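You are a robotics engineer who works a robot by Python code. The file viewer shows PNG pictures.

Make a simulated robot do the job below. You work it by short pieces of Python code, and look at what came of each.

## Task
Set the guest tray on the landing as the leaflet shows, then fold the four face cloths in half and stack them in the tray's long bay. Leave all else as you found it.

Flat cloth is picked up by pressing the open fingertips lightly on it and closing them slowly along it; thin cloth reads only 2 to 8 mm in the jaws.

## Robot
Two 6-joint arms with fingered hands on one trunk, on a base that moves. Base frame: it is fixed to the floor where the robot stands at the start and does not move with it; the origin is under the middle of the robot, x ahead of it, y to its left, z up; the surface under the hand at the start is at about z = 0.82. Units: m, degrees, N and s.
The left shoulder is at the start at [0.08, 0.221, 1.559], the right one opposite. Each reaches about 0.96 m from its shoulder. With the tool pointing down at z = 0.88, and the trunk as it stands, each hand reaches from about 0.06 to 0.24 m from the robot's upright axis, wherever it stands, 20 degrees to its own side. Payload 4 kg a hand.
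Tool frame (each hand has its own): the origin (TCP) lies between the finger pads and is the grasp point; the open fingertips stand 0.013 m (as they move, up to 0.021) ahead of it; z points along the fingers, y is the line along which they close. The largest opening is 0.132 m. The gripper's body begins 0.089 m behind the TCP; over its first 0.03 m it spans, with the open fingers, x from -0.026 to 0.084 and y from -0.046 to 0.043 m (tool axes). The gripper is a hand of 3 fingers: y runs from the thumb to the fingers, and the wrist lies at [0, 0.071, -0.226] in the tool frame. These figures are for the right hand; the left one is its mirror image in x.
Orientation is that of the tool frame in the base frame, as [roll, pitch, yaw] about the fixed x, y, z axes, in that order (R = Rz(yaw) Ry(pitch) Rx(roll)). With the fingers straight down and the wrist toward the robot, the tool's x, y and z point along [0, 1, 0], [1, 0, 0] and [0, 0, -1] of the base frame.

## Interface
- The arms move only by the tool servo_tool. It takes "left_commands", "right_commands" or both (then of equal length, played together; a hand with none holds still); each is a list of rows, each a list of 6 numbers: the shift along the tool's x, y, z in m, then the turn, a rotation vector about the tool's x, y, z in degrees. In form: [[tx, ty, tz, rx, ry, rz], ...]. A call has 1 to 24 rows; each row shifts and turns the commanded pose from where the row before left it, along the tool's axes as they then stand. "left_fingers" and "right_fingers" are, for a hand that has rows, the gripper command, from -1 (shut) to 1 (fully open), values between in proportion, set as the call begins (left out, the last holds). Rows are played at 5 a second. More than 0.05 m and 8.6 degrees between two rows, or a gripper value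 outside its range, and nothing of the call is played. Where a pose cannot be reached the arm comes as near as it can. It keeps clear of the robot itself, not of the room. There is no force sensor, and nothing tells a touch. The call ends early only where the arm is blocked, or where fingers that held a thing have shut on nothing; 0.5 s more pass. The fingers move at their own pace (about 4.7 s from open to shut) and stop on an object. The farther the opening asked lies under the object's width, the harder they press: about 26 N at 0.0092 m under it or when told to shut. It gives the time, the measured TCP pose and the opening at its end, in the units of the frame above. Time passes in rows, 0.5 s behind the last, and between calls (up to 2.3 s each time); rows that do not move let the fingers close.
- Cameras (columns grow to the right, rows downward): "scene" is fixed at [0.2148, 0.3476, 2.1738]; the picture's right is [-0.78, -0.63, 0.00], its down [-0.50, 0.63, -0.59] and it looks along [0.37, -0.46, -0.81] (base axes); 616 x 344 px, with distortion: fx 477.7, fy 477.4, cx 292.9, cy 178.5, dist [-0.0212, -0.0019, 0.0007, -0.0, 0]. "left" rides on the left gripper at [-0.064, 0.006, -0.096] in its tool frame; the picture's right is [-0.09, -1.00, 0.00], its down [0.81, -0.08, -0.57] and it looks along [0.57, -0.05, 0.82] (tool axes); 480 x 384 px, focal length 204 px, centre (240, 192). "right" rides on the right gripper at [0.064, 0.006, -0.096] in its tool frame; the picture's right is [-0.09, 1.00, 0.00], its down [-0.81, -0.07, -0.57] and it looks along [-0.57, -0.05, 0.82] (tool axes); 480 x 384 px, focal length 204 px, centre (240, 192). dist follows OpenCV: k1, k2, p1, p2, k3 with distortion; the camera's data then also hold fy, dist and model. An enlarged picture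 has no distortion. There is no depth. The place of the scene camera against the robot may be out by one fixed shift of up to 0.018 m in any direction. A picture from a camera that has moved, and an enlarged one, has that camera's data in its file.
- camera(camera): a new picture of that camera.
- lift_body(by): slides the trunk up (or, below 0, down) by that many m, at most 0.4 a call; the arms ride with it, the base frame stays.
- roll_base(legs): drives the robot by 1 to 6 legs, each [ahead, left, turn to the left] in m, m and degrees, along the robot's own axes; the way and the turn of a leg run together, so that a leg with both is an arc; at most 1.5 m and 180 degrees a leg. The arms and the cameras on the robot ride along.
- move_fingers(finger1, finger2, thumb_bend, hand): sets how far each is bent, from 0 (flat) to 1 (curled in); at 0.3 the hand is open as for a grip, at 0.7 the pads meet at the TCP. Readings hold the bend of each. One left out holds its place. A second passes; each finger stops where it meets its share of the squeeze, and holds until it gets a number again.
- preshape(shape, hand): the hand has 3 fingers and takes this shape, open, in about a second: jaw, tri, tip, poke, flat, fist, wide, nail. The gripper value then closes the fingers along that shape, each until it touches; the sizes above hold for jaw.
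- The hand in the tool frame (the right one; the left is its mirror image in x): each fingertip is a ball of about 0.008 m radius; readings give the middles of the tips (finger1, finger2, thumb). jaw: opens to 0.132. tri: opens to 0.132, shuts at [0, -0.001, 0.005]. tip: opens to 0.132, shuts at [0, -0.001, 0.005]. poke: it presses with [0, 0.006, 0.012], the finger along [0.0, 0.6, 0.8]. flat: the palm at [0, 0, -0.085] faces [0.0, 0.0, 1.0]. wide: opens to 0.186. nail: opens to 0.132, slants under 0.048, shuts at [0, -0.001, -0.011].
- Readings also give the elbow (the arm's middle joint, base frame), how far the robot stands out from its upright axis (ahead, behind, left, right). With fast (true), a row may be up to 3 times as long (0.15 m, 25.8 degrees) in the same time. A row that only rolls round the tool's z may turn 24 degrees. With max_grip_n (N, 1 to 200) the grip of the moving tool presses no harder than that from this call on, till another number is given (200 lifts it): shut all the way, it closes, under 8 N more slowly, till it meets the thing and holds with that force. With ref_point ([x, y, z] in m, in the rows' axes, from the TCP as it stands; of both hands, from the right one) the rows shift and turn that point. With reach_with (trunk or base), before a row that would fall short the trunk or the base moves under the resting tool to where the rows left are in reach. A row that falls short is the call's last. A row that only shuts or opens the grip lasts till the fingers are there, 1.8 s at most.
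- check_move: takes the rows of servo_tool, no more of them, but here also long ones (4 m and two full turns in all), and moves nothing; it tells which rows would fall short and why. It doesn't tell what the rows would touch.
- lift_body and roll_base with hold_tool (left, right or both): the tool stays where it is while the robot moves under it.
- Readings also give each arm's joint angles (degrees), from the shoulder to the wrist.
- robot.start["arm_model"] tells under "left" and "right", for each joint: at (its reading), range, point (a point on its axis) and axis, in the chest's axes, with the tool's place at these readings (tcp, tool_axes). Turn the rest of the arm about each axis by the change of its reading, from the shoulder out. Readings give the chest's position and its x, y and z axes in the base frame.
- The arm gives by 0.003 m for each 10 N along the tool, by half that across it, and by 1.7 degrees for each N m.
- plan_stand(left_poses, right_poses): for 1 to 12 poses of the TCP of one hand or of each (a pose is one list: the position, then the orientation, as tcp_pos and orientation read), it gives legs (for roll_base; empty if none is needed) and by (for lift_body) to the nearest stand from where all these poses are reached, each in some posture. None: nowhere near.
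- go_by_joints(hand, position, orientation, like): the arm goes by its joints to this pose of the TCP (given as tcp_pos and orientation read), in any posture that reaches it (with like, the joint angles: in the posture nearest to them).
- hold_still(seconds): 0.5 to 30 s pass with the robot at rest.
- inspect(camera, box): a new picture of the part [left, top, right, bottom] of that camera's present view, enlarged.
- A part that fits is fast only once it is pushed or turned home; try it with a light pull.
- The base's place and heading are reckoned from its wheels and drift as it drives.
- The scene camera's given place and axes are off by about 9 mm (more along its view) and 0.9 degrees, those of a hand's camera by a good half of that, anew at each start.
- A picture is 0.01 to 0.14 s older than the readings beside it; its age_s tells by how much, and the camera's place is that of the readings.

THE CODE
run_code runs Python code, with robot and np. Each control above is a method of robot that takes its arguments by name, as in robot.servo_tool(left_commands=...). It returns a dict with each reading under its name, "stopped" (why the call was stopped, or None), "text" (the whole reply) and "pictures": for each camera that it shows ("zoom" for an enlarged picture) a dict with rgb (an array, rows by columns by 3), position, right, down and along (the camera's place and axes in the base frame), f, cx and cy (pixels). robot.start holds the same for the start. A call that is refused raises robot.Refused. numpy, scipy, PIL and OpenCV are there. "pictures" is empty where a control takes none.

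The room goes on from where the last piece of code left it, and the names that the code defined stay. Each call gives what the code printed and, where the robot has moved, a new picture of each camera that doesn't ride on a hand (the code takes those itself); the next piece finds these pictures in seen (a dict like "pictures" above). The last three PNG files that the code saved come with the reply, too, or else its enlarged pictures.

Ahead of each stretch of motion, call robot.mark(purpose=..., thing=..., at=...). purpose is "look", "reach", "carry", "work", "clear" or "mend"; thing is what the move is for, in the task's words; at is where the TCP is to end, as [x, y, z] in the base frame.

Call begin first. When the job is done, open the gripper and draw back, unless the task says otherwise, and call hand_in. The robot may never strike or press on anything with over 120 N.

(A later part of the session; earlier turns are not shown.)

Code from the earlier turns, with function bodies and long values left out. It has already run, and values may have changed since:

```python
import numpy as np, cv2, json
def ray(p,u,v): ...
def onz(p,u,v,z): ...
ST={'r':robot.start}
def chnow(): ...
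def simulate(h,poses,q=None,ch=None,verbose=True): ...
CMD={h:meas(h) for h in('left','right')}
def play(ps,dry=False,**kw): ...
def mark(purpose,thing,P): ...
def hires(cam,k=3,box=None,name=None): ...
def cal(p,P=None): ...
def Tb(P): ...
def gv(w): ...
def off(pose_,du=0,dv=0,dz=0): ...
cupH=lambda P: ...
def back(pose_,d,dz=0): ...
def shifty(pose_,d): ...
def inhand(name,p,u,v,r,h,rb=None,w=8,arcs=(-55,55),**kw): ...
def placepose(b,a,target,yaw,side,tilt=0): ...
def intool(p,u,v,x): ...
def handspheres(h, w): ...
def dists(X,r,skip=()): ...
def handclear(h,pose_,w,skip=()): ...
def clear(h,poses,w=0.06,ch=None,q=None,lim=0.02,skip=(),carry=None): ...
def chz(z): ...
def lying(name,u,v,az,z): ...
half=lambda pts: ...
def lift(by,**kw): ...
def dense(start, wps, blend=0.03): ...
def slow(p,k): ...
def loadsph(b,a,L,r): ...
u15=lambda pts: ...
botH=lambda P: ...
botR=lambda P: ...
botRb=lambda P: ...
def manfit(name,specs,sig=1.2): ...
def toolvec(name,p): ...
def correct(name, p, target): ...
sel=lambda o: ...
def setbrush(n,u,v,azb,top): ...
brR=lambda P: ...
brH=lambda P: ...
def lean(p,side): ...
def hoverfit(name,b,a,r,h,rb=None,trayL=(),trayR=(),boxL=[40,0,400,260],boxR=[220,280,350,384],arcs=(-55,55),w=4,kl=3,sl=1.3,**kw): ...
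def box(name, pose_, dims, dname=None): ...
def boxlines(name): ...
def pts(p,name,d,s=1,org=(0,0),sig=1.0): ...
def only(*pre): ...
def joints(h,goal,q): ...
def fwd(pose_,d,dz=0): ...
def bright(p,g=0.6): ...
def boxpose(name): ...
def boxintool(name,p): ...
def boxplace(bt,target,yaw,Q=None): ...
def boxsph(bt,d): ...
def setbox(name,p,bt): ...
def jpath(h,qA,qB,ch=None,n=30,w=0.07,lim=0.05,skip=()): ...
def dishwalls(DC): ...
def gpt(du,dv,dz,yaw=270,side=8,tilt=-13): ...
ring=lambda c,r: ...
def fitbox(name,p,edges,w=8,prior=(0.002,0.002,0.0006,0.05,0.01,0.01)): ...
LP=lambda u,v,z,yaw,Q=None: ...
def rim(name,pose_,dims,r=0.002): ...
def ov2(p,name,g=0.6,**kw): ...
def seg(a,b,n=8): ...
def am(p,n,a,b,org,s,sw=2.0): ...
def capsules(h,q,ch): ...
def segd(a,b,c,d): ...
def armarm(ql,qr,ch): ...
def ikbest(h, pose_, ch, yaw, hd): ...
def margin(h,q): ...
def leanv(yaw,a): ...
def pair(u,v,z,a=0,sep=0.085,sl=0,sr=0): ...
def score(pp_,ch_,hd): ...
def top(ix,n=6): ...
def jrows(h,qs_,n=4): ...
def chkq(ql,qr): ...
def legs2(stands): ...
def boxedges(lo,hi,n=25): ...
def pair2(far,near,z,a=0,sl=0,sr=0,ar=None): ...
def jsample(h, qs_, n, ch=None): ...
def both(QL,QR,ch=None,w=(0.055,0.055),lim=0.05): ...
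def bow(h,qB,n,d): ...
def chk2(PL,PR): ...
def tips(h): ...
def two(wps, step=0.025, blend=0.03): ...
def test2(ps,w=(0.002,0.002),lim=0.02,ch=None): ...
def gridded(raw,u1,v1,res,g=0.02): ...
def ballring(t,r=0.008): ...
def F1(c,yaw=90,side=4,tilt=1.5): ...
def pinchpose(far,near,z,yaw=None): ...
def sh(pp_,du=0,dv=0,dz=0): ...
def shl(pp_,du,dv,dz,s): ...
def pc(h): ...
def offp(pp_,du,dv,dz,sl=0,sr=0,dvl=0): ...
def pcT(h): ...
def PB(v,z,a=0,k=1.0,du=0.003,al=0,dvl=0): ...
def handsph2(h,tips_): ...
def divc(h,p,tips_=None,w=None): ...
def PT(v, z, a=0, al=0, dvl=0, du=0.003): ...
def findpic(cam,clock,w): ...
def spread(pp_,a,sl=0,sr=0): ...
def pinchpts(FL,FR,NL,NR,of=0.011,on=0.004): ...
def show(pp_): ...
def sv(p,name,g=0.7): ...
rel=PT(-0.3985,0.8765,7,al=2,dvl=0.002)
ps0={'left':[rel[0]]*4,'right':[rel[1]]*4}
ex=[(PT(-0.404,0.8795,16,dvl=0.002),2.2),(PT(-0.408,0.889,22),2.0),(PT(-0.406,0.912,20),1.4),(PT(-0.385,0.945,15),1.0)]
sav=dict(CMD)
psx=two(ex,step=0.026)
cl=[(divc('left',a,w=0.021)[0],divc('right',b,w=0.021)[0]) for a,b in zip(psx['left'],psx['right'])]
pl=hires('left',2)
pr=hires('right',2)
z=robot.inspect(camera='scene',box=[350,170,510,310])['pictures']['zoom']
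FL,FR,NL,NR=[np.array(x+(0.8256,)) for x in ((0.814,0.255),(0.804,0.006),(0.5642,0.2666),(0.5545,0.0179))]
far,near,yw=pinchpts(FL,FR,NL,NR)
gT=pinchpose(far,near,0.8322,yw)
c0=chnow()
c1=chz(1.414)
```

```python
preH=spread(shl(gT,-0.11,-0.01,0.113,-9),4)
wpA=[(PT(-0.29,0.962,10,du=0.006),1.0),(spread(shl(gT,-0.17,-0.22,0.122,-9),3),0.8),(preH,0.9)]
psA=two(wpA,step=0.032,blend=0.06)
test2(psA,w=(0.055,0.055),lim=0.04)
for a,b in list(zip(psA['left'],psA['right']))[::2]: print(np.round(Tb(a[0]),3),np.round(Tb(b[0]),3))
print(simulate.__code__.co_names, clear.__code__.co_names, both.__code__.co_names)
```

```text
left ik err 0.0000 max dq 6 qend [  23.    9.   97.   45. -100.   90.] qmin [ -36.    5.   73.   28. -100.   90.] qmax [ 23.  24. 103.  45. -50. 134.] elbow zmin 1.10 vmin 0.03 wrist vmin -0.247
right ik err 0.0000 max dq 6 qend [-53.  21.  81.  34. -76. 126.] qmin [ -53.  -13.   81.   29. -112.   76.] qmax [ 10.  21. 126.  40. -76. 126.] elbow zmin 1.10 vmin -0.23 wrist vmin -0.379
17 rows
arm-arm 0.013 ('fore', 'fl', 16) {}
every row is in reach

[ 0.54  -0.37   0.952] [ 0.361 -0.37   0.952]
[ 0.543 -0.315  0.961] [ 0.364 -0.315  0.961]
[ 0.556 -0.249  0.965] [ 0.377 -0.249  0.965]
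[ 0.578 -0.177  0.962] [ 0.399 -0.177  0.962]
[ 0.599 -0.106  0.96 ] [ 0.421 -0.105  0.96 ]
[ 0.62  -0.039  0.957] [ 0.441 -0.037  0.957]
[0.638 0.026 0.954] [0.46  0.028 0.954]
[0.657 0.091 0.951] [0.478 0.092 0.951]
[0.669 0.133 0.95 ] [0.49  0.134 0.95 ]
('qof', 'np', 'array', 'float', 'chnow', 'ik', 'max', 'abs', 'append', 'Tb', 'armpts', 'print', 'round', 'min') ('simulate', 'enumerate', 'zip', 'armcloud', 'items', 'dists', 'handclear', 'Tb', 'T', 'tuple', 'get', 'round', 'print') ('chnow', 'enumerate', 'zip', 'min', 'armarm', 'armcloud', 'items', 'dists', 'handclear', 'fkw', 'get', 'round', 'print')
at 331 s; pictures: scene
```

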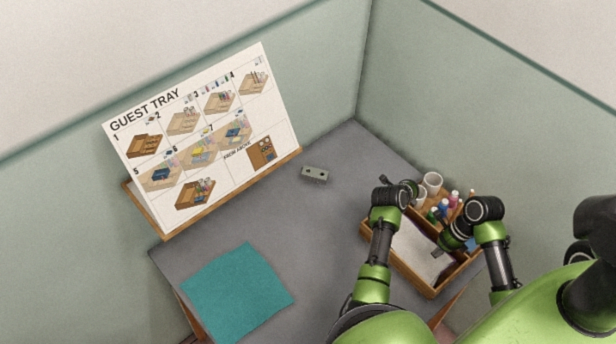

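```python
def simq(ps,ch,qL=None,qR=None,w=(0.055,0.055),lim=0.05):
    QL,_=simulate('left',ps['left'],q=qL,ch=ch); QR,_=simulate('right',ps['right'],q=qR,ch=ch)
    both(QL,QR,ch=ch,w=w,lim=lim)
    return QL,QR
for a in (4,8,12):
    for dvr in (0,-0.02):
        pp=spread(shl(gT,-0.11,-0.01,0.113,-9),a); pp=(pp[0],off(pp[1],0,dvr,0))
        s=score(pp,c0,-18); print(a,dvr,round(s[0],4),armarm(s[1],s[2],c0),np.round(s[1]),np.round(s[2]))
for a in (0,1.5,3,6):
    s=score(spread(gT,a),c1,-18); print('grasp',a,round(s[0],4),armarm(s[1],s[2],c1))
for zc_ in (1.394,1.404,1.414,1.424,1.434):
    cc=chz(zc_); s=score(gT,cc,-18); print('chest',zc_,round(s[0],4),armarm(s[1],s[2],cc),np.round(s[1]),np.round(s[2])); both([s[1]],[s[2]],ch=cc,lim=0.05)
```

```text
4 0 0.0126 (np.float64(0.012598488169193789), 'fore', 'fl') [  23.    9.   97.   45. -100.   90.] [-53.  21.  81.  34. -76. 126.]
4 -0.02 0.0281 (np.float64(0.02808934260639548), 'fore', 'palm') [  23.    9.   97.   45. -100.   90.] [-51.  19.  84.  35. -78. 125.]
8 0 0.023 (np.float64(0.022953665438749646), 'fore', 'palm') [  25.    9.   96.   49. -101.   89.] [-51.  19.  82.  38. -74. 124.]
8 -0.02 0.0372 (np.float64(0.03721288398639583), 'fore', 'palm') [  25.    9.   96.   49. -101.   89.] [-49.  18.  85.  39. -76. 123.]
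12 0 0.032 (np.float64(0.03204042552533279), 'fore', 'palm') [  27.   10.   94.   53. -101.   87.] [-50.  18.  83.  42. -72. 121.]
12 -0.02 0.0459 (np.float64(0.04783260405488442), 'fore', 'palm') [  27.   10.   94.   53. -101.   87.] [-48.  16.  86.  43. -74. 120.]
grasp 0 0.0104 (np.float64(0.010374160568803664), 'fore', 'drum')
grasp 1.5 0.0206 (np.float64(0.020618285193828106), 'fore', 'drum')
grasp 3 0.0308 (np.float64(0.030813471360272224), 'fore', 'drum')
grasp 6 0.051 (np.float64(0.05104046374329463), 'fore', 'drum')
chest 1.394 0.0095 (np.float64(0.00947726832468726), 'fore', 'drum') [ 21.  33.  57.  39. -93.  86.] [-49.  43.  39.  36. -64. 112.]
arm-arm 0.009 ('fore', 'drum', 0) {('l', 'drum', 'shelf'): (0.023, 0), ('l', 'fore', 'shelf'): (0.044, 0), ('l', 'hand', 'table'): (-0.001, 0), ('r', 'hand', 'table'): (-0.001, 0)}
chest 1.404 0.0098 (np.float64(0.00975440349266156), 'fore', 'drum') [ 21.  33.  55.  39. -92.  85.] [-49.  44.  35.  37. -62. 110.]
arm-arm 0.01 ('fore', 'drum', 0) {('l', 'drum', 'shelf'): (0.023, 0), ('l', 'fore', 'shelf'): (0.043, 0), ('l', 'hand', 'table'): (-0.001, 0), ('r', 'hand', 'table'): (-0.001, 0)}
chest 1.414 0.0104 (np.float64(0.010374160568803664), 'fore', 'drum') [ 21.  34.  52.  39. -90.  84.] [-49.  46.  31.  38. -59. 108.]
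arm-arm 0.01 ('fore', 'drum', 0) {('l', 'drum', 'shelf'): (0.023, 0), ('l', 'fore', 'shelf'): (0.043, 0), ('l', 'hand', 'table'): (-0.001, 0), ('r', 'hand', 'table'): (-0.001, 0)}
chest 1.424 0.0114 (np.float64(0.011436503220962055), 'fore', 'drum') [ 21.  34.  50.  39. -89.  82.] [-49.  48.  25.  39. -56. 105.]
arm-arm 0.011 ('fore', 'drum', 0) {('l', 'drum', 'shelf'): (0.022, 0), ('l', 'fore', 'shelf'): (0.043, 0), ('l', 'hand', 'table'): (-0.001, 0), ('r', 'hand', 'table'): (-0.001, 0)}
chest 1.434 -0.0096 (np.float64(0.012823655184021107), 'fore', 'drum') [ 21.  35.  47.  39. -87.  81.] [-49.  53.  12.  43. -51.  99.]
arm-arm 0.013 ('fore', 'drum', 0) {('l', 'drum', 'shelf'): (0.022, 0), ('l', 'fore', 'shelf'): (0.043, 0), ('l', 'hand', 'table'): (-0.001, 0), ('r', 'hand', 'table'): (-0.001, 0)}
at 331 s; pictures: none, as the robot has not moved
```

```python
far,near,yw=pinchpts(FL,FR,NL,NR,0.009,0.007)
gT=spread(pinchpose(far,near,0.8322,yw),0.5); show(gT)
def PP(du,dv,dz,s,a,dvr=0):
    pp=spread(shl(gT,du,dv,dz,s),a); return (pp[0],off(pp[1],0,dvr,0))
preH=PP(-0.11,-0.005,0.113,-9,7,-0.012)
wpA=[(PT(-0.29,0.962,10,du=0.006),1.0),(PP(-0.17,-0.22,0.122,-9,3),0.8),(preH,0.9)]
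psA=two(wpA,step=0.032,blend=0.06)
test2(psA,w=(0.055,0.055),lim=0.04)
QL,QR=simq(psA,c0)
sav=dict(CMD)
CMD['left'],CMD['right']=sh(preH,0,0,-0.06)
hovT=PP(-0.02,0,0.022,-2,2.5,-0.003)
wpB=[(PP(-0.07,-0.002,0.034,-7,5,-0.008),1.0),(hovT,1.2)]
psB=two(wpB,step=0.026)
CMD['left'],CMD['right']=hovT
psC=two([(sh(gT,0,0,0.006),1.5),(gT,3)],step=0.02)
CMD.update(sav)
QL2,QR2=simq(psB,c1,QL[-1],QR[-1])
QL3,QR3=simq(psC,c1,QL2[-1],QR2[-1])
print(len(psB['left']),len(psC['left']))
```

```text
[0.7785 0.1409 0.8367] z [ 0.     0.005 -1.   ] y [0.047 0.999 0.005]
    [0.6006 0.1474 0.8367] z [-0.001 -0.012 -1.   ] y [-0.047 -0.999  0.012]
left ik err 0.0000 max dq 6 qend [  25.    9.   96.   48. -101.   89.] qmin [ -36.    5.   73.   28. -101.   89.] qmax [ 25.  24. 103.  48. -50. 134.] elbow zmin 1.10 vmin 0.03 wrist vmin -0.247
right ik err 0.0000 max dq 6 qend [-51.  19.  83.  38. -75. 124.] qmin [ -51.  -13.   83.   29. -112.   76.] qmax [ 10.  19. 126.  41. -75. 124.] elbow zmin 1.10 vmin -0.23 wrist vmin -0.379
17 rows
arm-arm 0.026 ('fore', 'palm', 16) {}
every row is in reach

left ik err 0.0000 max dq 6 qend [  25.    9.   96.   48. -101.   89.] qmin [ -36.    5.   73.   28. -101.   89.] qmax [ 25.  24. 103.  48. -50. 134.] elbow zmin 1.10 vmin 0.03 wrist vmin -0.247
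right ik err 0.0000 max dq 6 qend [-51.  19.  83.  38. -75. 124.] qmin [ -51.  -13.   83.   29. -112.   76.] qmax [ 10.  19. 126.  41. -75. 124.] elbow zmin 1.10 vmin -0.23 wrist vmin -0.379
arm-arm 0.026 ('fore', 'palm', 16) {('l', 'hand', 'bayL'): (0.045, 1), ('r', 'hand', 'bayL'): (0.047, 1)}
left ik err 0.0000 max dq 7 qend [ 22.  28.  65.  42. -95.  86.] qmin [  22.   11.   65.   42. -100.   86.] qmax [ 25.  28.  93.  48. -95.  88.] elbow zmin 1.05 vmin 0.20 wrist vmin 0.220
right ik err 0.0000 max dq 7 qend [-49.  37.  50.  38. -66. 114.] qmin [-51.  21.  50.  38. -74. 114.] qmax [-49.  37.  80.  38. -66. 123.] elbow zmin 1.08 vmin -0.14 wrist vmin 0.039
arm-arm 0.027 ('fore', 'palm', 0) {('l', 'hand', 'table'): (0.02, 5), ('r', 'hand', 'table'): (0.021, 5), ('l', 'drum', 'shelf'): (0.009, 5), ('l', 'fore', 'shelf'): (0.036, 5)}
left ik err 0.0000 max dq 6 qend [ 21.  34.  52.  39. -90.  84.] qmin [ 21.  30.  52.  39. -93.  84.] qmax [ 22.  34.  60.  41. -90.  85.] elbow zmin 1.11 vmin 0.20 wrist vmin 0.210
right ik err 0.0000 max dq 9 qend [-49.  46.  30.  38. -59. 108.] qmin [-49.  40.  30.  37. -64. 108.] qmax [-49.  46.  43.  38. -59. 112.] elbow zmin 1.15 vmin -0.10 wrist vmin 0.073
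arm-arm 0.009 ('fore', 'drum', 2) {('l', 'drum', 'shelf'): (0.011, 0), ('l', 'fore', 'shelf'): (0.033, 0), ('l', 'hand', 'table'): (-0.0, 2), ('r', 'hand', 'table'): (-0.001, 2)}
6 3
at 331 s; pictures: scene
```

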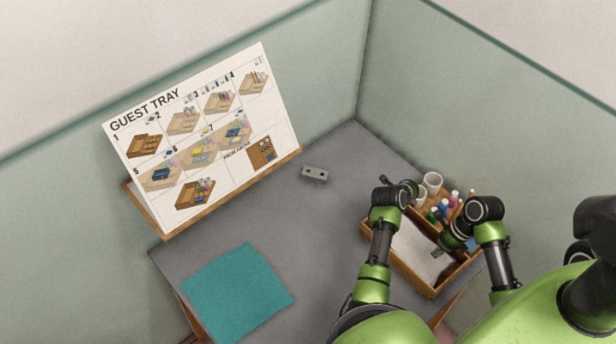

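```python
mark('reach','teal face cloth',gT[0][0])
r=play(psA,left_fingers=gv(0.053),right_fingers=gv(0.055))
plA=hires('left',2); prA=hires('right',2)
sv(plA,'pl.png'); sv(prA,'pr.png')
assert r['stopped'] is None
r=lift(-0.06)
print(chnow()[0]); show((CMD['left'],CMD['right']))
```

```text
left T [0.6692 0.1357 0.9495] err mm [ 0.7 -0.2 -0.2] deg 0.10 w 0.0525 q [  25.    9.   96.   49. -101.   89.]
right T [0.4902 0.13   0.9504] err mm [-0.5 -0.4  0.7] deg 0.10 w 0.0546 q [-51.  19.  84.  38. -75. 124.]
stopped None clock 335.9 chest z 1.4739
left T [0.6689 0.1355 0.89  ] err mm [ 0.4 -0.3  0.3] deg 0.10 w 0.0525 q [  25.    9.   97.   49. -101.   89.]
right T [0.4904 0.1308 0.8911] err mm [-0.2  0.3  1.4] deg 0.10 w 0.0546 q [-51.  19.  84.  38. -75. 124.]
stopped None clock 337.1 chest z 1.4134
[ 0.0614 -0.0111  1.4134]
    [0.6685 0.1359 0.8897] z [ 0.15  -0.124 -0.981] y [ 0.066  0.991 -0.115]
    [0.4906 0.1304 0.8897] z [ 0.005  0.11  -0.994] y [-0.047 -0.993 -0.11 ]
at 337 s; pictures: scene, pl.png, pr.png
```

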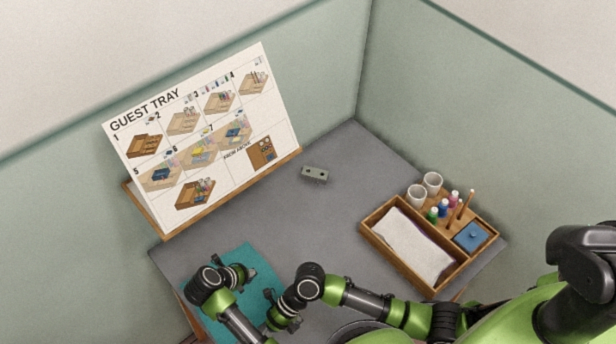

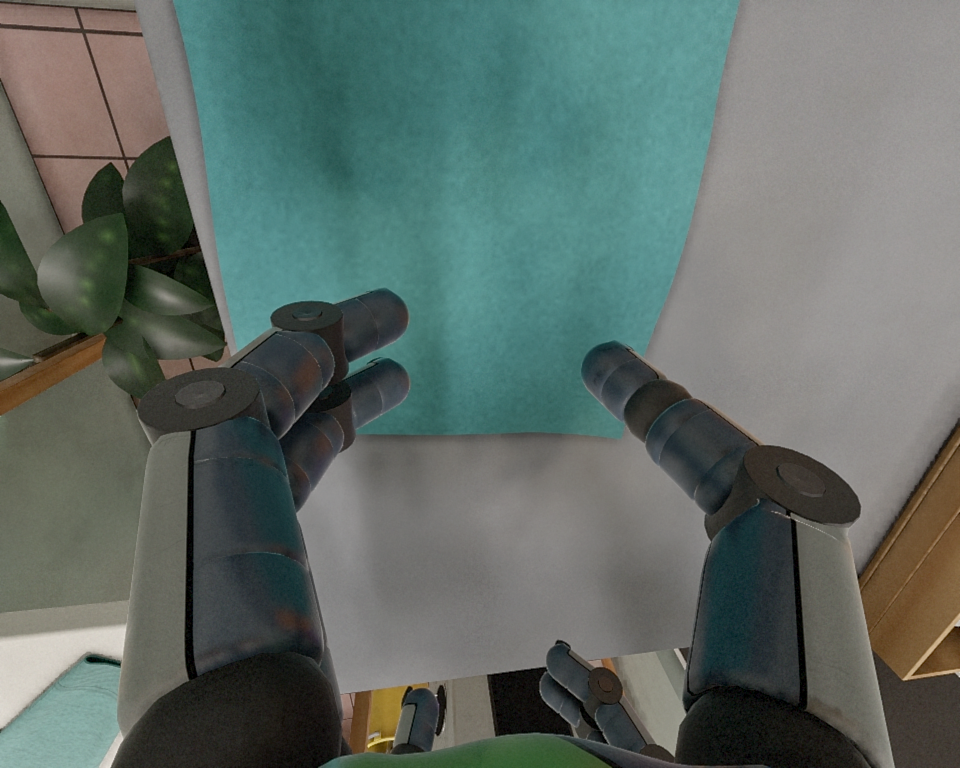

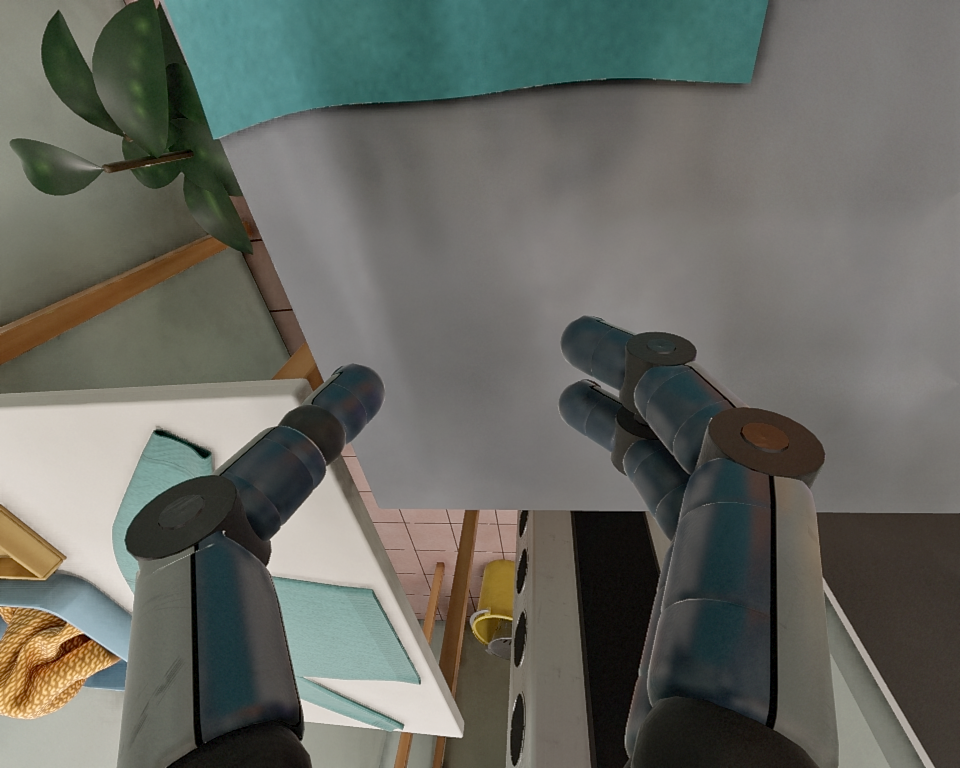

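```python
for nm,p,px in (('NL',prA,(214,138)),('NR',prA,(752,83)),('NR',plA,(622,437))):
    print(nm, np.round(Tb(onz(p,px[0],px[1],0.8256)),4))
for px in ((173,0),(200,150),(232,330),(741,0),(700,190),(650,345)):
    print(px,np.round(Tb(onz(plA,px[0],px[1],0.8256)),4))
for px in ((330,107),(480,95),(620,79)):
    print(px,np.round(Tb(onz(prA,px[0],px[1],0.8256)),4))
hovT=PP(-0.008,0,0.015,-8,2.5,-0.003)
wpB=[(PP(-0.06,-0.002,0.028,-9,5,-0.008),1.0),(hovT,1.3)]
psB=two(wpB,step=0.026)
test2(psB,w=(0.055,0.055),lim=0.04)
QL2,QR2=simq(psB,chnow())
sav=dict(CMD)
CMD['left'],CMD['right']=hovT
psC=two([(PP(0,0,0.005,-2,0.5),1.5),(gT,3)],step=0.02)
CMD.update(sav)
QL3,QR3=simq(psC,chnow(),QL2[-1],QR2[-1])
print(len(psB['left']),len(psC['left']))
```

```text
NL [0.556  0.2689 0.8256]
NR [0.5433 0.0221 0.8256]
NR [0.5576 0.0132 0.8256]
(173, 0) [0.7799 0.2455 0.8256]
(200, 150) [0.7278 0.2489 0.8256]
(232, 330) [0.6422 0.2547 0.8256]
(741, 0) [0.7963 0.0017 0.8256]
(700, 190) [ 7.177e-01 -8.000e-04  8.256e-01]
(650, 345) [0.6277 0.0078 0.8256]
(330, 107) [0.5601 0.2048 0.8256]
(480, 95) [0.5549 0.1346 0.8256]
(620, 79) [0.5521 0.0749 0.8256]
left ik err 0.0000 max dq 6 qend [ 22.  26.  68.  43. -91.  82.] qmin [  22.   11.   68.   43. -100.   82.] qmax [ 24.  26.  94.  48. -91.  88.] elbow zmin 1.05 vmin 0.20 wrist vmin 0.222
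right ik err 0.0000 max dq 8 qend [-48.  39.  45.  39. -65. 111.] qmin [-50.  20.  45.  38. -74. 111.] qmax [-48.  39.  80.  39. -65. 123.] elbow zmin 1.08 vmin -0.14 wrist vmin 0.038
6 rows
arm-arm 0.028 ('fore', 'palm', 0) {('l', 'hand', 'table'): (0.012, 5), ('r', 'hand', 'table'): (0.014, 5), ('l', 'drum', 'shelf'): (0.019, 5)}
every row is in reach

left ik err 0.0000 max dq 6 qend [ 22.  26.  68.  43. -91.  82.] qmin [  22.   11.   68.   43. -100.   82.] qmax [ 24.  26.  94.  48. -91.  88.] elbow zmin 1.05 vmin 0.20 wrist vmin 0.222
right ik err 0.0000 max dq 8 qend [-48.  39.  45.  39. -65. 111.] qmin [-50.  20.  45.  38. -74. 111.] qmax [-48.  39.  80.  39. -65. 123.] elbow zmin 1.08 vmin -0.14 wrist vmin 0.038
arm-arm 0.028 ('fore', 'palm', 0) {('l', 'hand', 'table'): (0.012, 5), ('r', 'hand', 'table'): (0.014, 5), ('l', 'drum', 'shelf'): (0.019, 5)}
left ik err 0.0001 max dq 4 qend [ 21.  33.  53.  39. -90.  84.] qmin [ 21.  26.  53.  39. -91.  82.] qmax [ 22.  33.  66.  42. -90.  84.] elbow zmin 1.09 vmin 0.20 wrist vmin 0.210
right ik err 0.0001 max dq 3 qend [-49.  45.  32.  38. -60. 108.] qmin [-49.  40.  32.  38. -64. 108.] qmax [-48.  45.  44.  39. -60. 111.] elbow zmin 1.15 vmin -0.10 wrist vmin 0.068
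arm-arm 0.01 ('fore', 'drum', 5) {('l', 'drum', 'shelf'): (0.016, 1), ('l', 'fore', 'shelf'): (0.04, 2), ('l', 'hand', 'table'): (-0.0, 5), ('r', 'hand', 'table'): (-0.001, 5)}
6 6
at 337 s; pictures: scene
```

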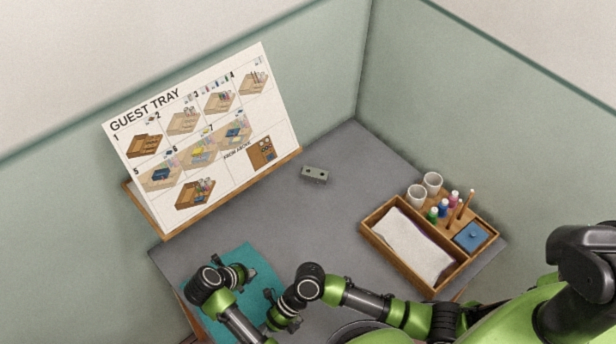

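```python
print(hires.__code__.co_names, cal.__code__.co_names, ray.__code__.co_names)
print([k for k in plA.keys()])
for nm,p,px in (('NL',prA,(214,138)),('NR',prA,(752,83)),('NR',plA,(622,437))):
    print(nm, np.round(Tb(onz(cal(p),px[0],px[1],0.8256)),4))
for px in ((173,0),(200,150),(232,330),(741,0),(700,190),(650,345)):
    print(px,np.round(Tb(onz(cal(plA),px[0],px[1],0.8256)),4))
```

```text
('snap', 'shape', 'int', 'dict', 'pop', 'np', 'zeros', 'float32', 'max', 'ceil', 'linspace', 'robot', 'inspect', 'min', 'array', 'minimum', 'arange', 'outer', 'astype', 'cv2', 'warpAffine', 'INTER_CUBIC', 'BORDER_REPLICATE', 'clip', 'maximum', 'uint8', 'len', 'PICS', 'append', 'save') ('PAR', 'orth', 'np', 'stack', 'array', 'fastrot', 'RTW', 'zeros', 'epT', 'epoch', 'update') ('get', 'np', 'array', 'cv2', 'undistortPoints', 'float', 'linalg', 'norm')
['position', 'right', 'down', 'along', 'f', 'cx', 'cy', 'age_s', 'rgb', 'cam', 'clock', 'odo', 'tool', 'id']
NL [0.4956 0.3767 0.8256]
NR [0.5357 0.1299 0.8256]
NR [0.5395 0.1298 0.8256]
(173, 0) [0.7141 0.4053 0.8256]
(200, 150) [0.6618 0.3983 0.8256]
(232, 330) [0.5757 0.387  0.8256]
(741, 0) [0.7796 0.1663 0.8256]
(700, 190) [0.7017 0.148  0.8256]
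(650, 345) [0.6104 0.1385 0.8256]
at 337 s; pictures: none, as the robot has not moved
```

```python
for nm,p,px in (('NL',prA,(214,138)),('NR',prA,(752,83)),('NR',plA,(622,437))):
    print(nm, np.round(onz(cal(p),px[0],px[1],0.8256),4))
for px in ((173,0),(200,150),(232,330),(741,0),(700,190),(650,345)):
    print(px,np.round(onz(cal(plA),px[0],px[1],0.8256),4))
for px in ((330,107),(480,95),(620,79)):
    print(px,np.round(onz(cal(prA),px[0],px[1],0.8256),4))
print('white, as it lies in the bay')
for nm,p,px in (('FL low',pl,(230,210)),('FL top',pl,(249,210)),('fold far',pl,(527,218)),('NL top',pr,(274,425)),('NL low',pr,(305,419)),('fold near',pr,(496,364)),('o FL top',pl,(266,190)),('o FL low',pl,(247,205)),('p FL top',pl,(345,179))):
    print(nm, np.round(onz(cal(p),px[0],px[1],0.857),4))
```

```text
NL [0.5623 0.2678 0.8256]
NR [0.5515 0.018  0.8256]
NR [0.5552 0.0171 0.8256]
(173, 0) [0.782  0.2515 0.8256]
(200, 150) [0.7294 0.2553 0.8256]
(232, 330) [0.6428 0.2616 0.8256]
(741, 0) [0.7977 0.0042 0.8256]
(700, 190) [0.7177 0.002  0.8256]
(650, 345) [0.6264 0.0112 0.8256]
(330, 107) [0.5669 0.2029 0.8256]
(480, 95) [0.5623 0.1319 0.8256]
(620, 79) [0.56   0.0714 0.8256]
white, as it lies in the bay
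FL low [ 0.5706 -0.3     0.857 ]
FL top [ 0.571  -0.3068  0.857 ]
fold far [ 0.5749 -0.4266  0.857 ]
NL top [ 0.3249 -0.2912  0.857 ]
NL low [ 0.3227 -0.3063  0.857 ]
fold near [ 0.3189 -0.4114  0.857 ]
o FL top [ 0.5788 -0.314   0.857 ]
o FL low [ 0.5729 -0.3063  0.857 ]
p FL top [ 0.5851 -0.3441  0.857 ]
at 337 s; pictures: none, as the robot has not moved
```

```python
r=play(psB)
plB=hires('left',2); prB=hires('right',2)
sv(plB,'pl.png'); sv(prB,'pr.png')
z=robot.inspect(camera='scene',box=[130,190,350,344])['pictures']['zoom']
sv(z,'z.png',0.8)
```

```text
left T [0.7706 0.1406 0.8517] err mm [ 0.1 -0.3  0. ] deg 0.34 w 0.0525 q [ 23.  25.  69.  43. -91.  82.]
right T [0.5922 0.1442 0.8525] err mm [-0.4 -0.2  0.8] deg 0.22 w 0.0546 q [-48.  39.  46.  38. -65. 112.]
stopped None clock 338.9 chest z 1.4136
at 339 s; pictures: scene, pl.png, pr.png, z.png
```

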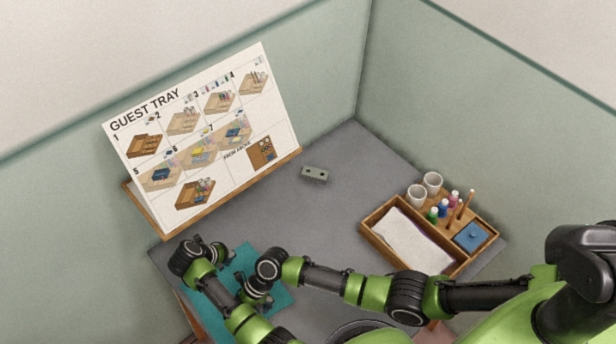

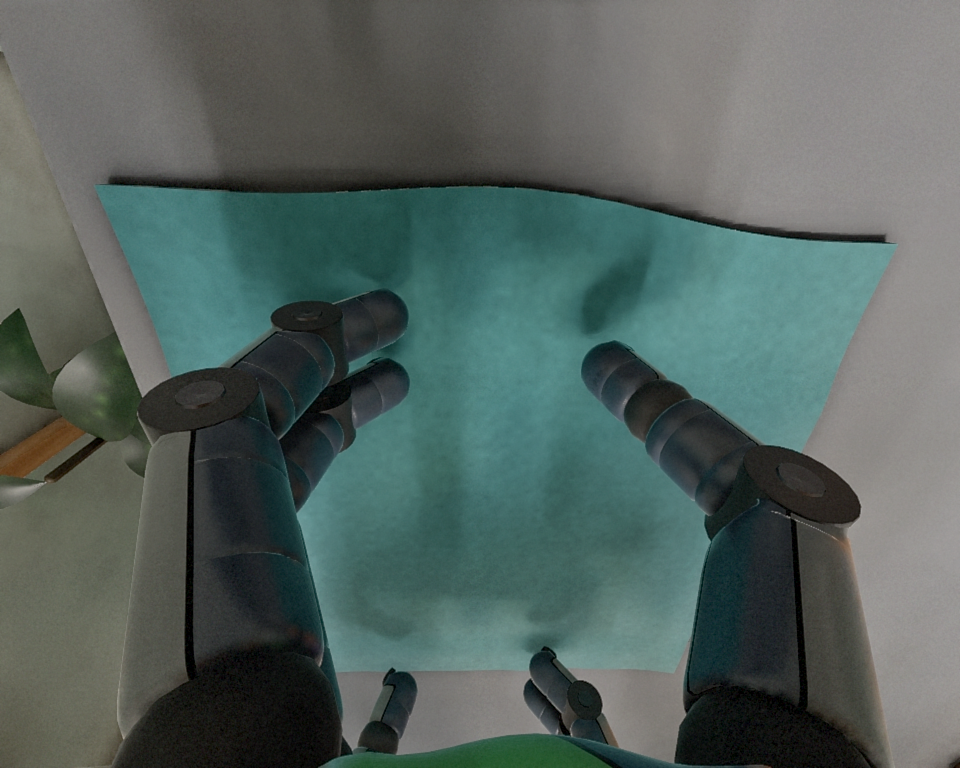

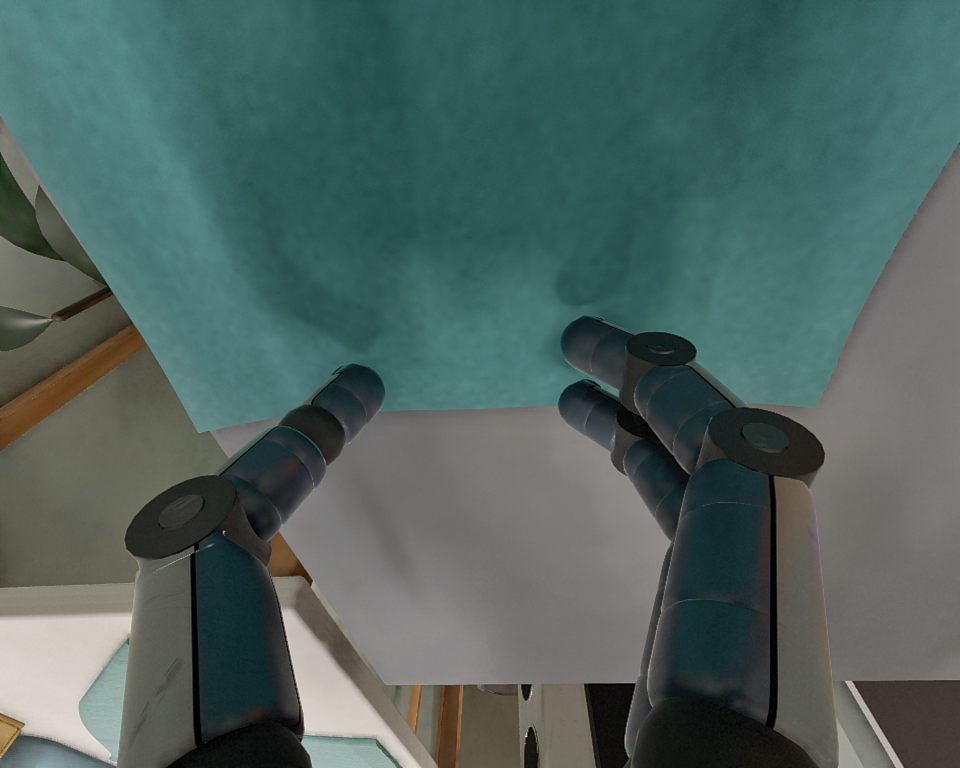

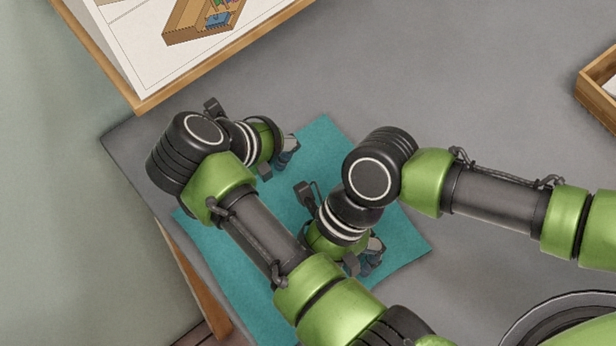

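```python
FL=onz(cal(plB),96,184,0.8256); FR=onz(cal(plB),896,243,0.8256); NL=onz(cal(prB),197,432,0.8256); NR=onz(cal(prB),817,407,0.8256)
print(FL,FR,NL,NR)
print('far edge mid',onz(cal(plB),480,186,0.8256),'near edge mid',onz(cal(prB),470,409,0.8256))
far,near,yw=pinchpts(FL,FR,NL,NR,0.009,0.009); print(far,near,yw)
gT=spread(pinchpose(far,near,0.8322,yw),0.4); show(gT)
psC=two([(PP(0,0,0.005,-2.5,0.4),1.5),(gT,3)],step=0.02)
test2(psC,w=(0.055,0.055),lim=0.04)
```

```text
[0.81639253 0.25403113 0.8256    ] [0.80621086 0.00617218 0.8256    ] [0.56262446 0.26903569 0.8256    ] [0.55060117 0.01786468 0.8256    ]
far edge mid [0.81915273 0.14614195 0.8256    ] near edge mid [0.56322253 0.15040416 0.8256    ]
[0.77829947 0.14084369] [0.60054344 0.15016009] -3.0001928716824886
    [0.7783 0.1408 0.8367] z [ 0.     0.007 -1.   ] y [0.052 0.999 0.007]
    [0.6005 0.1503 0.8367] z [-0.001 -0.014 -1.   ] y [-0.052 -0.999  0.014]
left ik err 0.0000 max dq 4 qend [ 21.  33.  53.  39. -91.  84.] qmin [ 21.  26.  53.  39. -91.  82.] qmax [ 22.  33.  66.  42. -91.  84.] elbow zmin 1.09 vmin 0.20 wrist vmin 0.210
right ik err 0.0001 max dq 4 qend [-49.  45.  32.  38. -59. 109.] qmin [-49.  40.  32.  38. -64. 109.] qmax [-48.  45.  43.  39. -59. 111.] elbow zmin 1.15 vmin -0.10 wrist vmin 0.069
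6 rows
arm-arm 0.007 ('fore', 'drum', 5) {('l', 'drum', 'shelf'): (0.016, 1), ('l', 'hand', 'table'): (-0.001, 5), ('r', 'hand', 'table'): (-0.001, 5), ('l', 'fore', 'shelf'): (0.04, 2)}
every row is in reach
at 339 s; pictures: scene
```

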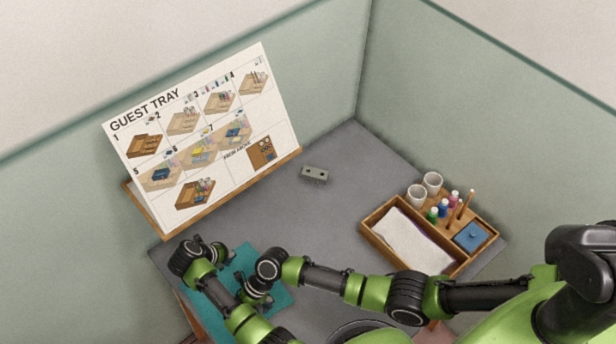

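```python
far,near,yw=pinchpts(FL,FR,NL,NR,0.009,0.008)
gT=spread(pinchpose(far,near,0.8322,yw),0.55)
psC=two([(PP(0,0,0.005,-2.5,0.4),1.5),(gT,3)],step=0.02)
test2(psC,w=(0.055,0.055),lim=0.03)
r=play(psC)
print(tips('left'),tips('right'))
plC=hires('left',2); prC=hires('right',2)
sv(plC,'pl.png'); sv(prC,'pr.png')
```

```text
left ik err 0.0000 max dq 4 qend [ 21.  33.  53.  39. -91.  84.] qmin [ 21.  26.  53.  39. -91.  82.] qmax [ 22.  33.  66.  42. -91.  84.] elbow zmin 1.09 vmin 0.20 wrist vmin 0.210
right ik err 0.0001 max dq 4 qend [-49.  45.  32.  38. -59. 109.] qmin [-49.  40.  32.  38. -64. 109.] qmax [-48.  45.  44.  39. -59. 111.] elbow zmin 1.15 vmin -0.10 wrist vmin 0.069
6 rows
arm-arm 0.009 ('fore', 'drum', 5) {('l', 'drum', 'shelf'): (0.017, 1), ('l', 'hand', 'table'): (-0.0, 5), ('r', 'hand', 'table'): (-0.001, 5)}
every row is in reach

left T [0.7796 0.1404 0.8376] err mm [ 1.3 -0.4  0.9] deg 0.23 w 0.0525 q [ 21.  33.  54.  40. -91.  84.]
right T [0.6    0.1498 0.8376] err mm [-0.5  0.5  0.9] deg 0.18 w 0.0546 q [-49.  44.  34.  38. -60. 110.]
stopped None clock 340.5 chest z 1.4137
[[0.79242009 0.17413803 0.83285853]
 [0.76992252 0.17485444 0.83377824]
 [0.77800644 0.10601649 0.83338102]] [[0.60937588 0.11448916 0.83248348]
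 [0.58622923 0.11610678 0.83272047]
 [0.60192644 0.1861879  0.83328164]]
at 341 s; pictures: scene, pl.png, pr.png
```

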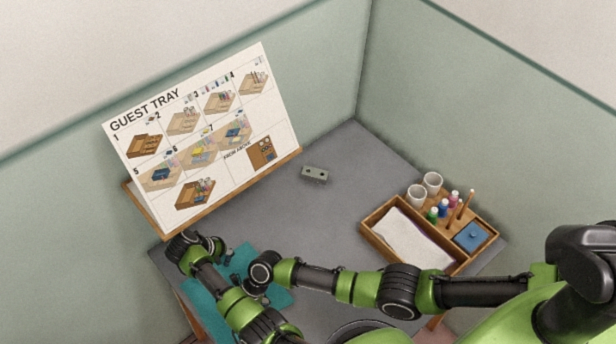

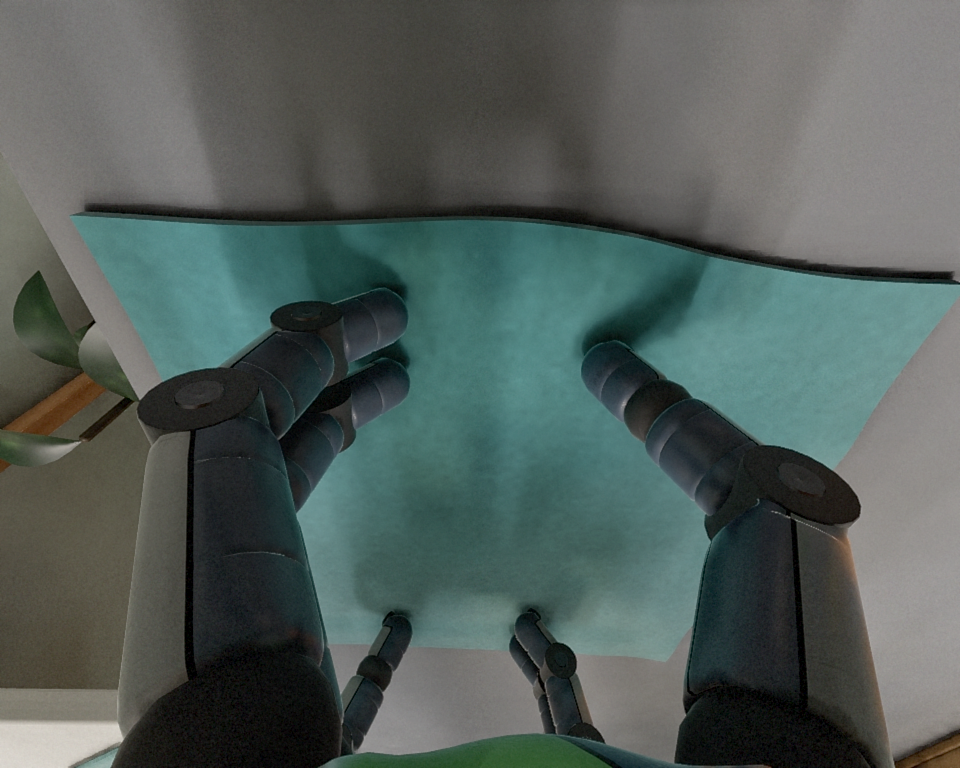

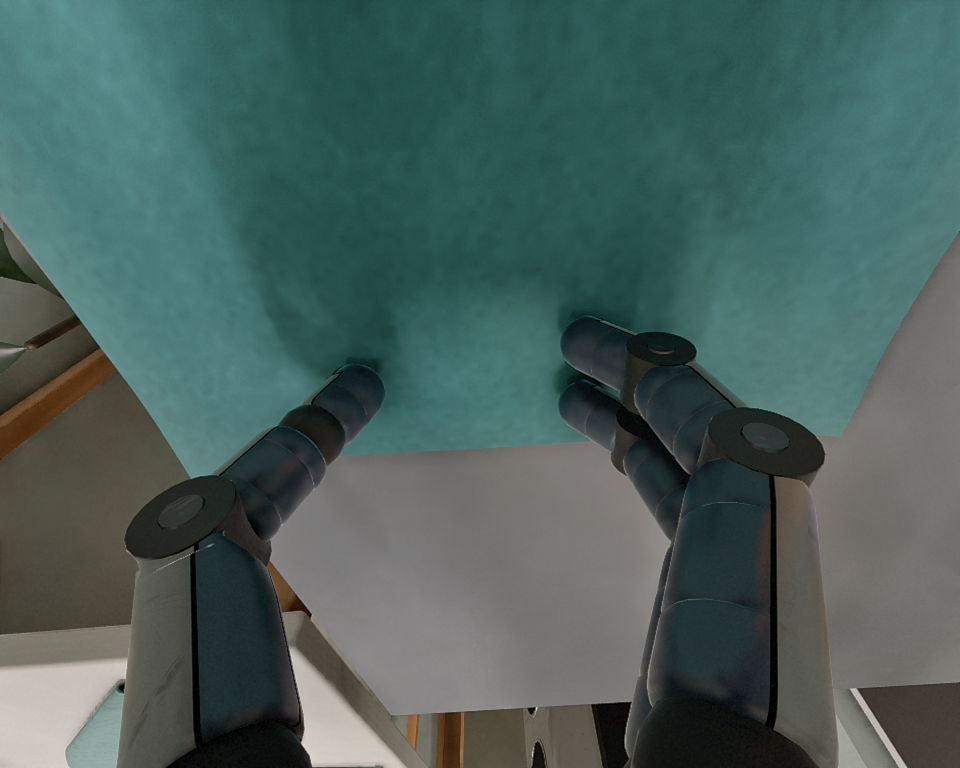

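```python
gT2=(off(gT[0],-0.0006,0,-0.0011),off(gT[1],0,0,-0.0012))
mark('reach','teal face cloth',gT2[0][0])
r=play({'left':[gT2[0]],'right':[gT2[1]]})
print(tips('left')[:,2],tips('right')[:,2])
eL=(np.array(ST['r']['left_tcp_pos'])-gT2[0][0])[2]; eR=(np.array(ST['r']['right_tcp_pos'])-gT2[1][0])[2]
print(eL,eR)
if r['stopped'] is None and min(eL,eR)>0.0008:
    r=play({'left':[gT2[0]]*9,'right':[gT2[1]]*9},left_fingers=-1,right_fingers=-1,max_grip_n=7.5)
    print(pcT('left'),pcT('right'))
pl=hires('left',2); pr=hires('right',2)
sv(pl,'pl.png'); sv(pr,'pr.png')
```

```text
left T [0.7794 0.1401 0.8374] err mm [ 1.7 -0.6  1.8] deg 0.32 w 0.0528 q [ 21.  33.  54.  40. -91.  84.]
right T [0.6004 0.1496 0.8367] err mm [-0.1  0.4  1.2] deg 0.18 w 0.0549 q [-49.  44.  34.  38. -60. 109.]
stopped None clock 341.2 chest z 1.4137
[0.83254099 0.83361739 0.83312157] [0.83158348 0.83182047 0.83238164]
0.001800438641958113 0.001200986924363101
left T [0.779  0.1409 0.8377] err mm [1.3 0.1 2.1] deg 0.32 w 0.0036 q [ 21.  33.  55.  39. -91.  84.]
right T [0.6013 0.1492 0.8381] err mm [ 0.8 -0.   2.6] deg 0.18 w 0.0021 q [-49.  45.  34.  38. -60. 109.]
stopped None clock 345.9 chest z 1.4136
[-0.0004    0.005425  0.004075] [-0.0005    0.001275  0.0053  ]
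at 346 s; pictures: scene, pl.png, pr.png
```

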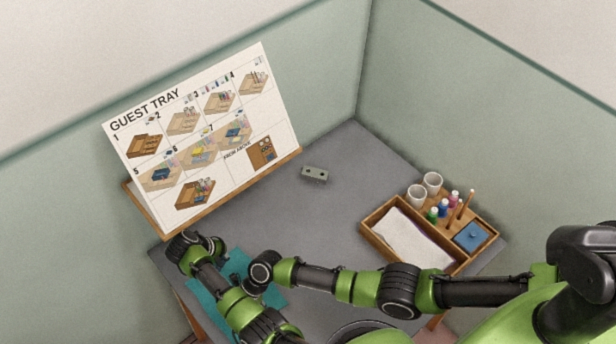

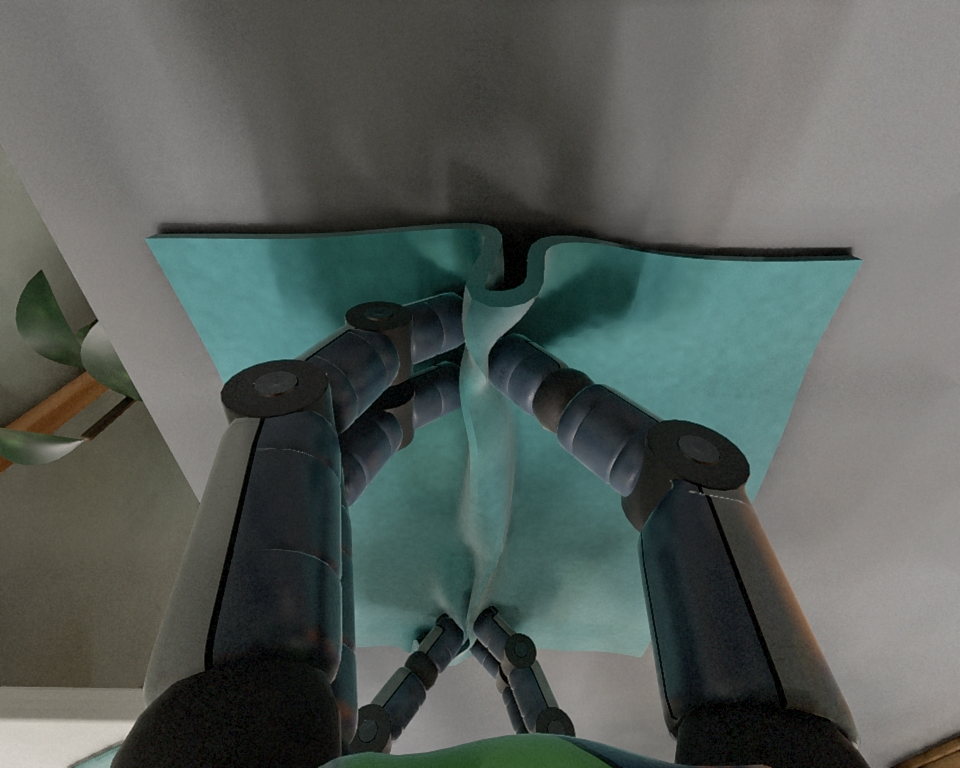

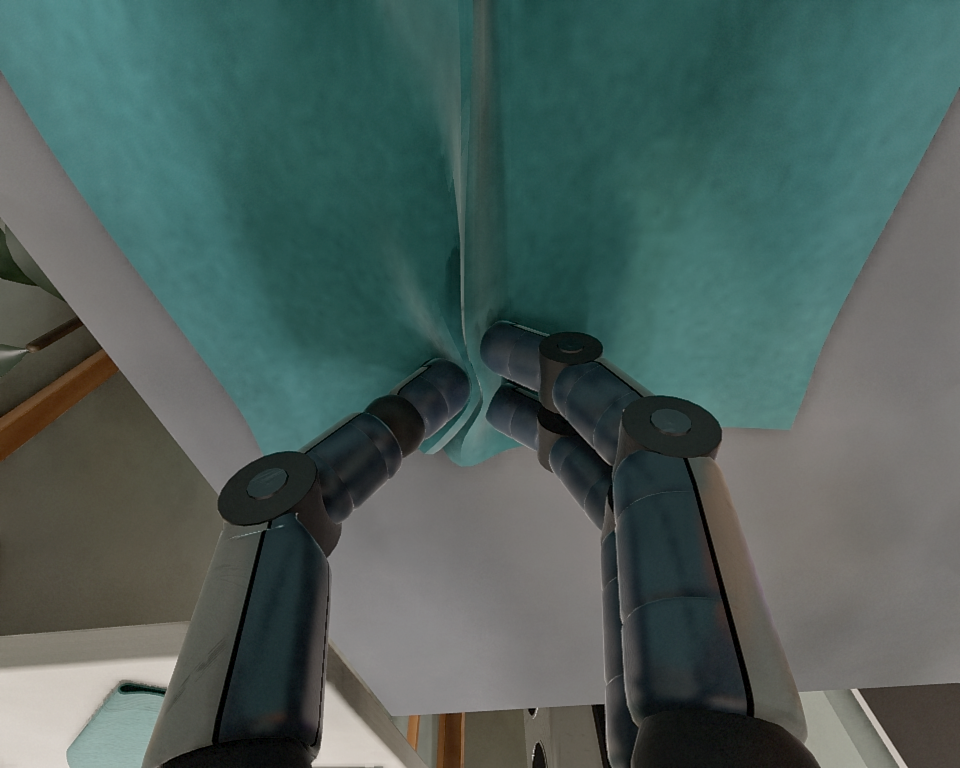

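```python
z1=robot.inspect(camera='right',box=[185,130,305,250])['pictures']['zoom']; sv(z1,'z1.png',0.6)
z2=robot.inspect(camera='left',box=[185,255,305,351])['pictures']['zoom']; sv(z2,'z2.png',0.6)
print('FL',onz(cal(pl),146,238,0.8256),'FR',onz(cal(pl),862,260,0.8256))
print('NL~',onz(cal(pr),263,452,0.8256),'NR',onz(cal(pr),793,430,0.8256))
print(pc('left'),pc('right'))
```

```text
FL [0.81085962 0.23774359 0.8256    ] FR [0.81191071 0.04116918 0.8256    ]
NL~ [0.57456195 0.23390611 0.8256    ] NR [0.5564155  0.03571101 0.8256    ]
[0.77975738 0.14629044 0.83365561] [0.60069051 0.14792135 0.83281133]
at 346 s; pictures: z1.png, z2.png
```

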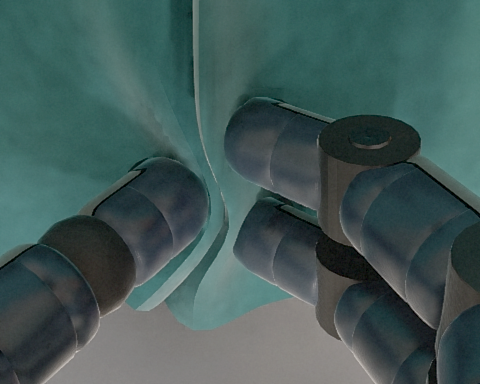

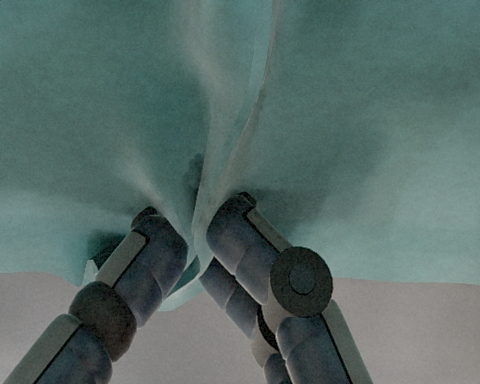

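```python
def LP(du,dv,dz,sl,a):
    pp=spread(shl(gT2,du,dv,dz,sl),a); return pp
wpL=[(LP(-0.002,0,0.007,-3.5,1),2.6),(LP(-0.014,-0.002,0.020,-8,3),1.8),(LP(-0.040,-0.008,0.042,-9,6),1.2),(LP(-0.070,-0.014,0.064,-9,8),1.1)]
psL=two(wpL,step=0.022)
psL={'left':[gT2[0]]+psL['left'],'right':[gT2[1]]+psL['right']}
test2(psL,lim=0.04)
QL,QR=simq(psL,chnow(),w=(0.003,0.003))
for i in range(len(QL)): both([QL[i]],[QR[i]],ch=chnow(),w=(0.003,0.003),lim=0.04)
for zc_ in (1.434,1.454,1.474): both([QL[-1]],[QR[-1]],ch=chz(zc_),w=(0.003,0.003),lim=0.06)
```

```text
left ik err 0.0001 max dq 5 qend [  23.   15.   89.   49. -100.   89.] qmin [  21.   15.   53.   39. -100.   83.] qmax [ 23.  33.  89.  49. -90.  89.] elbow zmin 1.06 vmin 0.20 wrist vmin 0.210
right ik err 0.0001 max dq 7 qend [-49.  25.  76.  40. -74. 121.] qmin [-49.  25.  31.  38. -74. 108.] qmax [-48.  45.  76.  40. -59. 121.] elbow zmin 1.09 vmin -0.14 wrist vmin 0.036
12 rows
arm-arm 0.009 ('fore', 'drum', 0) {('l', 'drum', 'shelf'): (0.017, 4), ('l', 'hand', 'table'): (-0.001, 0), ('r', 'hand', 'table'): (-0.002, 0)}
every row is in reach

left ik err 0.0001 max dq 5 qend [  23.   15.   89.   49. -100.   89.] qmin [  21.   15.   53.   39. -100.   83.] qmax [ 23.  33.  89.  49. -90.  89.] elbow zmin 1.06 vmin 0.20 wrist vmin 0.210
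right ik err 0.0001 max dq 7 qend [-49.  25.  76.  40. -74. 121.] qmin [-49.  25.  31.  38. -74. 108.] qmax [-48.  45.  76.  40. -59. 121.] elbow zmin 1.09 vmin -0.14 wrist vmin 0.036
arm-arm 0.009 ('fore', 'drum', 0) {('l', 'drum', 'shelf'): (0.017, 4), ('l', 'fore', 'shelf'): (0.042, 3), ('l', 'hand', 'table'): (-0.001, 0), ('r', 'hand', 'table'): (-0.002, 0)}
arm-arm 0.009 ('fore', 'drum', 0) {('l', 'drum', 'shelf'): (0.024, 0), ('l', 'hand', 'table'): (-0.001, 0), ('r', 'hand', 'table'): (-0.002, 0)}
arm-arm 0.01 ('fore', 'drum', 0) {('l', 'drum', 'shelf'): (0.023, 0), ('l', 'hand', 'table'): (-0.0, 0), ('r', 'hand', 'table'): (-0.0, 0)}
arm-arm 0.011 ('fore', 'drum', 0) {('l', 'drum', 'shelf'): (0.022, 0), ('l', 'hand', 'table'): (0.001, 0), ('r', 'hand', 'table'): (0.002, 0)}
arm-arm 0.014 ('fore', 'drum', 0) {('l', 'drum', 'shelf'): (0.02, 0), ('l', 'hand', 'table'): (0.004, 0), ('r', 'hand', 'table'): (0.005, 0)}
arm-arm 0.018 ('fore', 'drum', 0) {('l', 'drum', 'shelf'): (0.017, 0), ('l', 'hand', 'table'): (0.007, 0), ('r', 'hand', 'table'): (0.008, 0)}
arm-arm 0.024 ('fore', 'drum', 0) {('l', 'drum', 'shelf'): (0.018, 0), ('l', 'hand', 'table'): (0.012, 0), ('r', 'hand', 'table'): (0.013, 0)}
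arm-arm 0.026 ('fore', 'fl', 0) {('l', 'drum', 'shelf'): (0.019, 0), ('l', 'hand', 'table'): (0.017, 0), ('r', 'hand', 'table'): (0.019, 0)}
arm-arm 0.028 ('fore', 'fl', 0) {('l', 'drum', 'shelf'): (0.021, 0), ('l', 'hand', 'table'): (0.026, 0), ('r', 'hand', 'table'): (0.027, 0)}
arm-arm 0.028 ('fore', 'fl', 0) {('l', 'drum', 'shelf'): (0.029, 0), ('l', 'hand', 'table'): (0.036, 0), ('r', 'hand', 'table'): (0.038, 0)}
arm-arm 0.027 ('fore', 'fl', 0) {}
arm-arm 0.025 ('fore', 'palm', 0) {}
arm-arm 0.023 ('fore', 'palm', 0) {}
arm-arm 0.023 ('fore', 'palm', 0) {('l', 'drum', 'shelf'): (0.054, 0), ('l', 'flange', 'shelf'): (0.058, 0)}
arm-arm 0.023 ('fore', 'palm', 0) {('l', 'drum', 'shelf'): (0.053, 0), ('l', 'flange', 'shelf'): (0.051, 0)}
arm-arm 0.023 ('fore', 'palm', 0) {('l', 'drum', 'shelf'): (0.047, 0), ('l', 'flange', 'shelf'): (0.048, 0), ('l', 'hand', 'shelf'): (0.055, 0)}
at 346 s; pictures: scene
```

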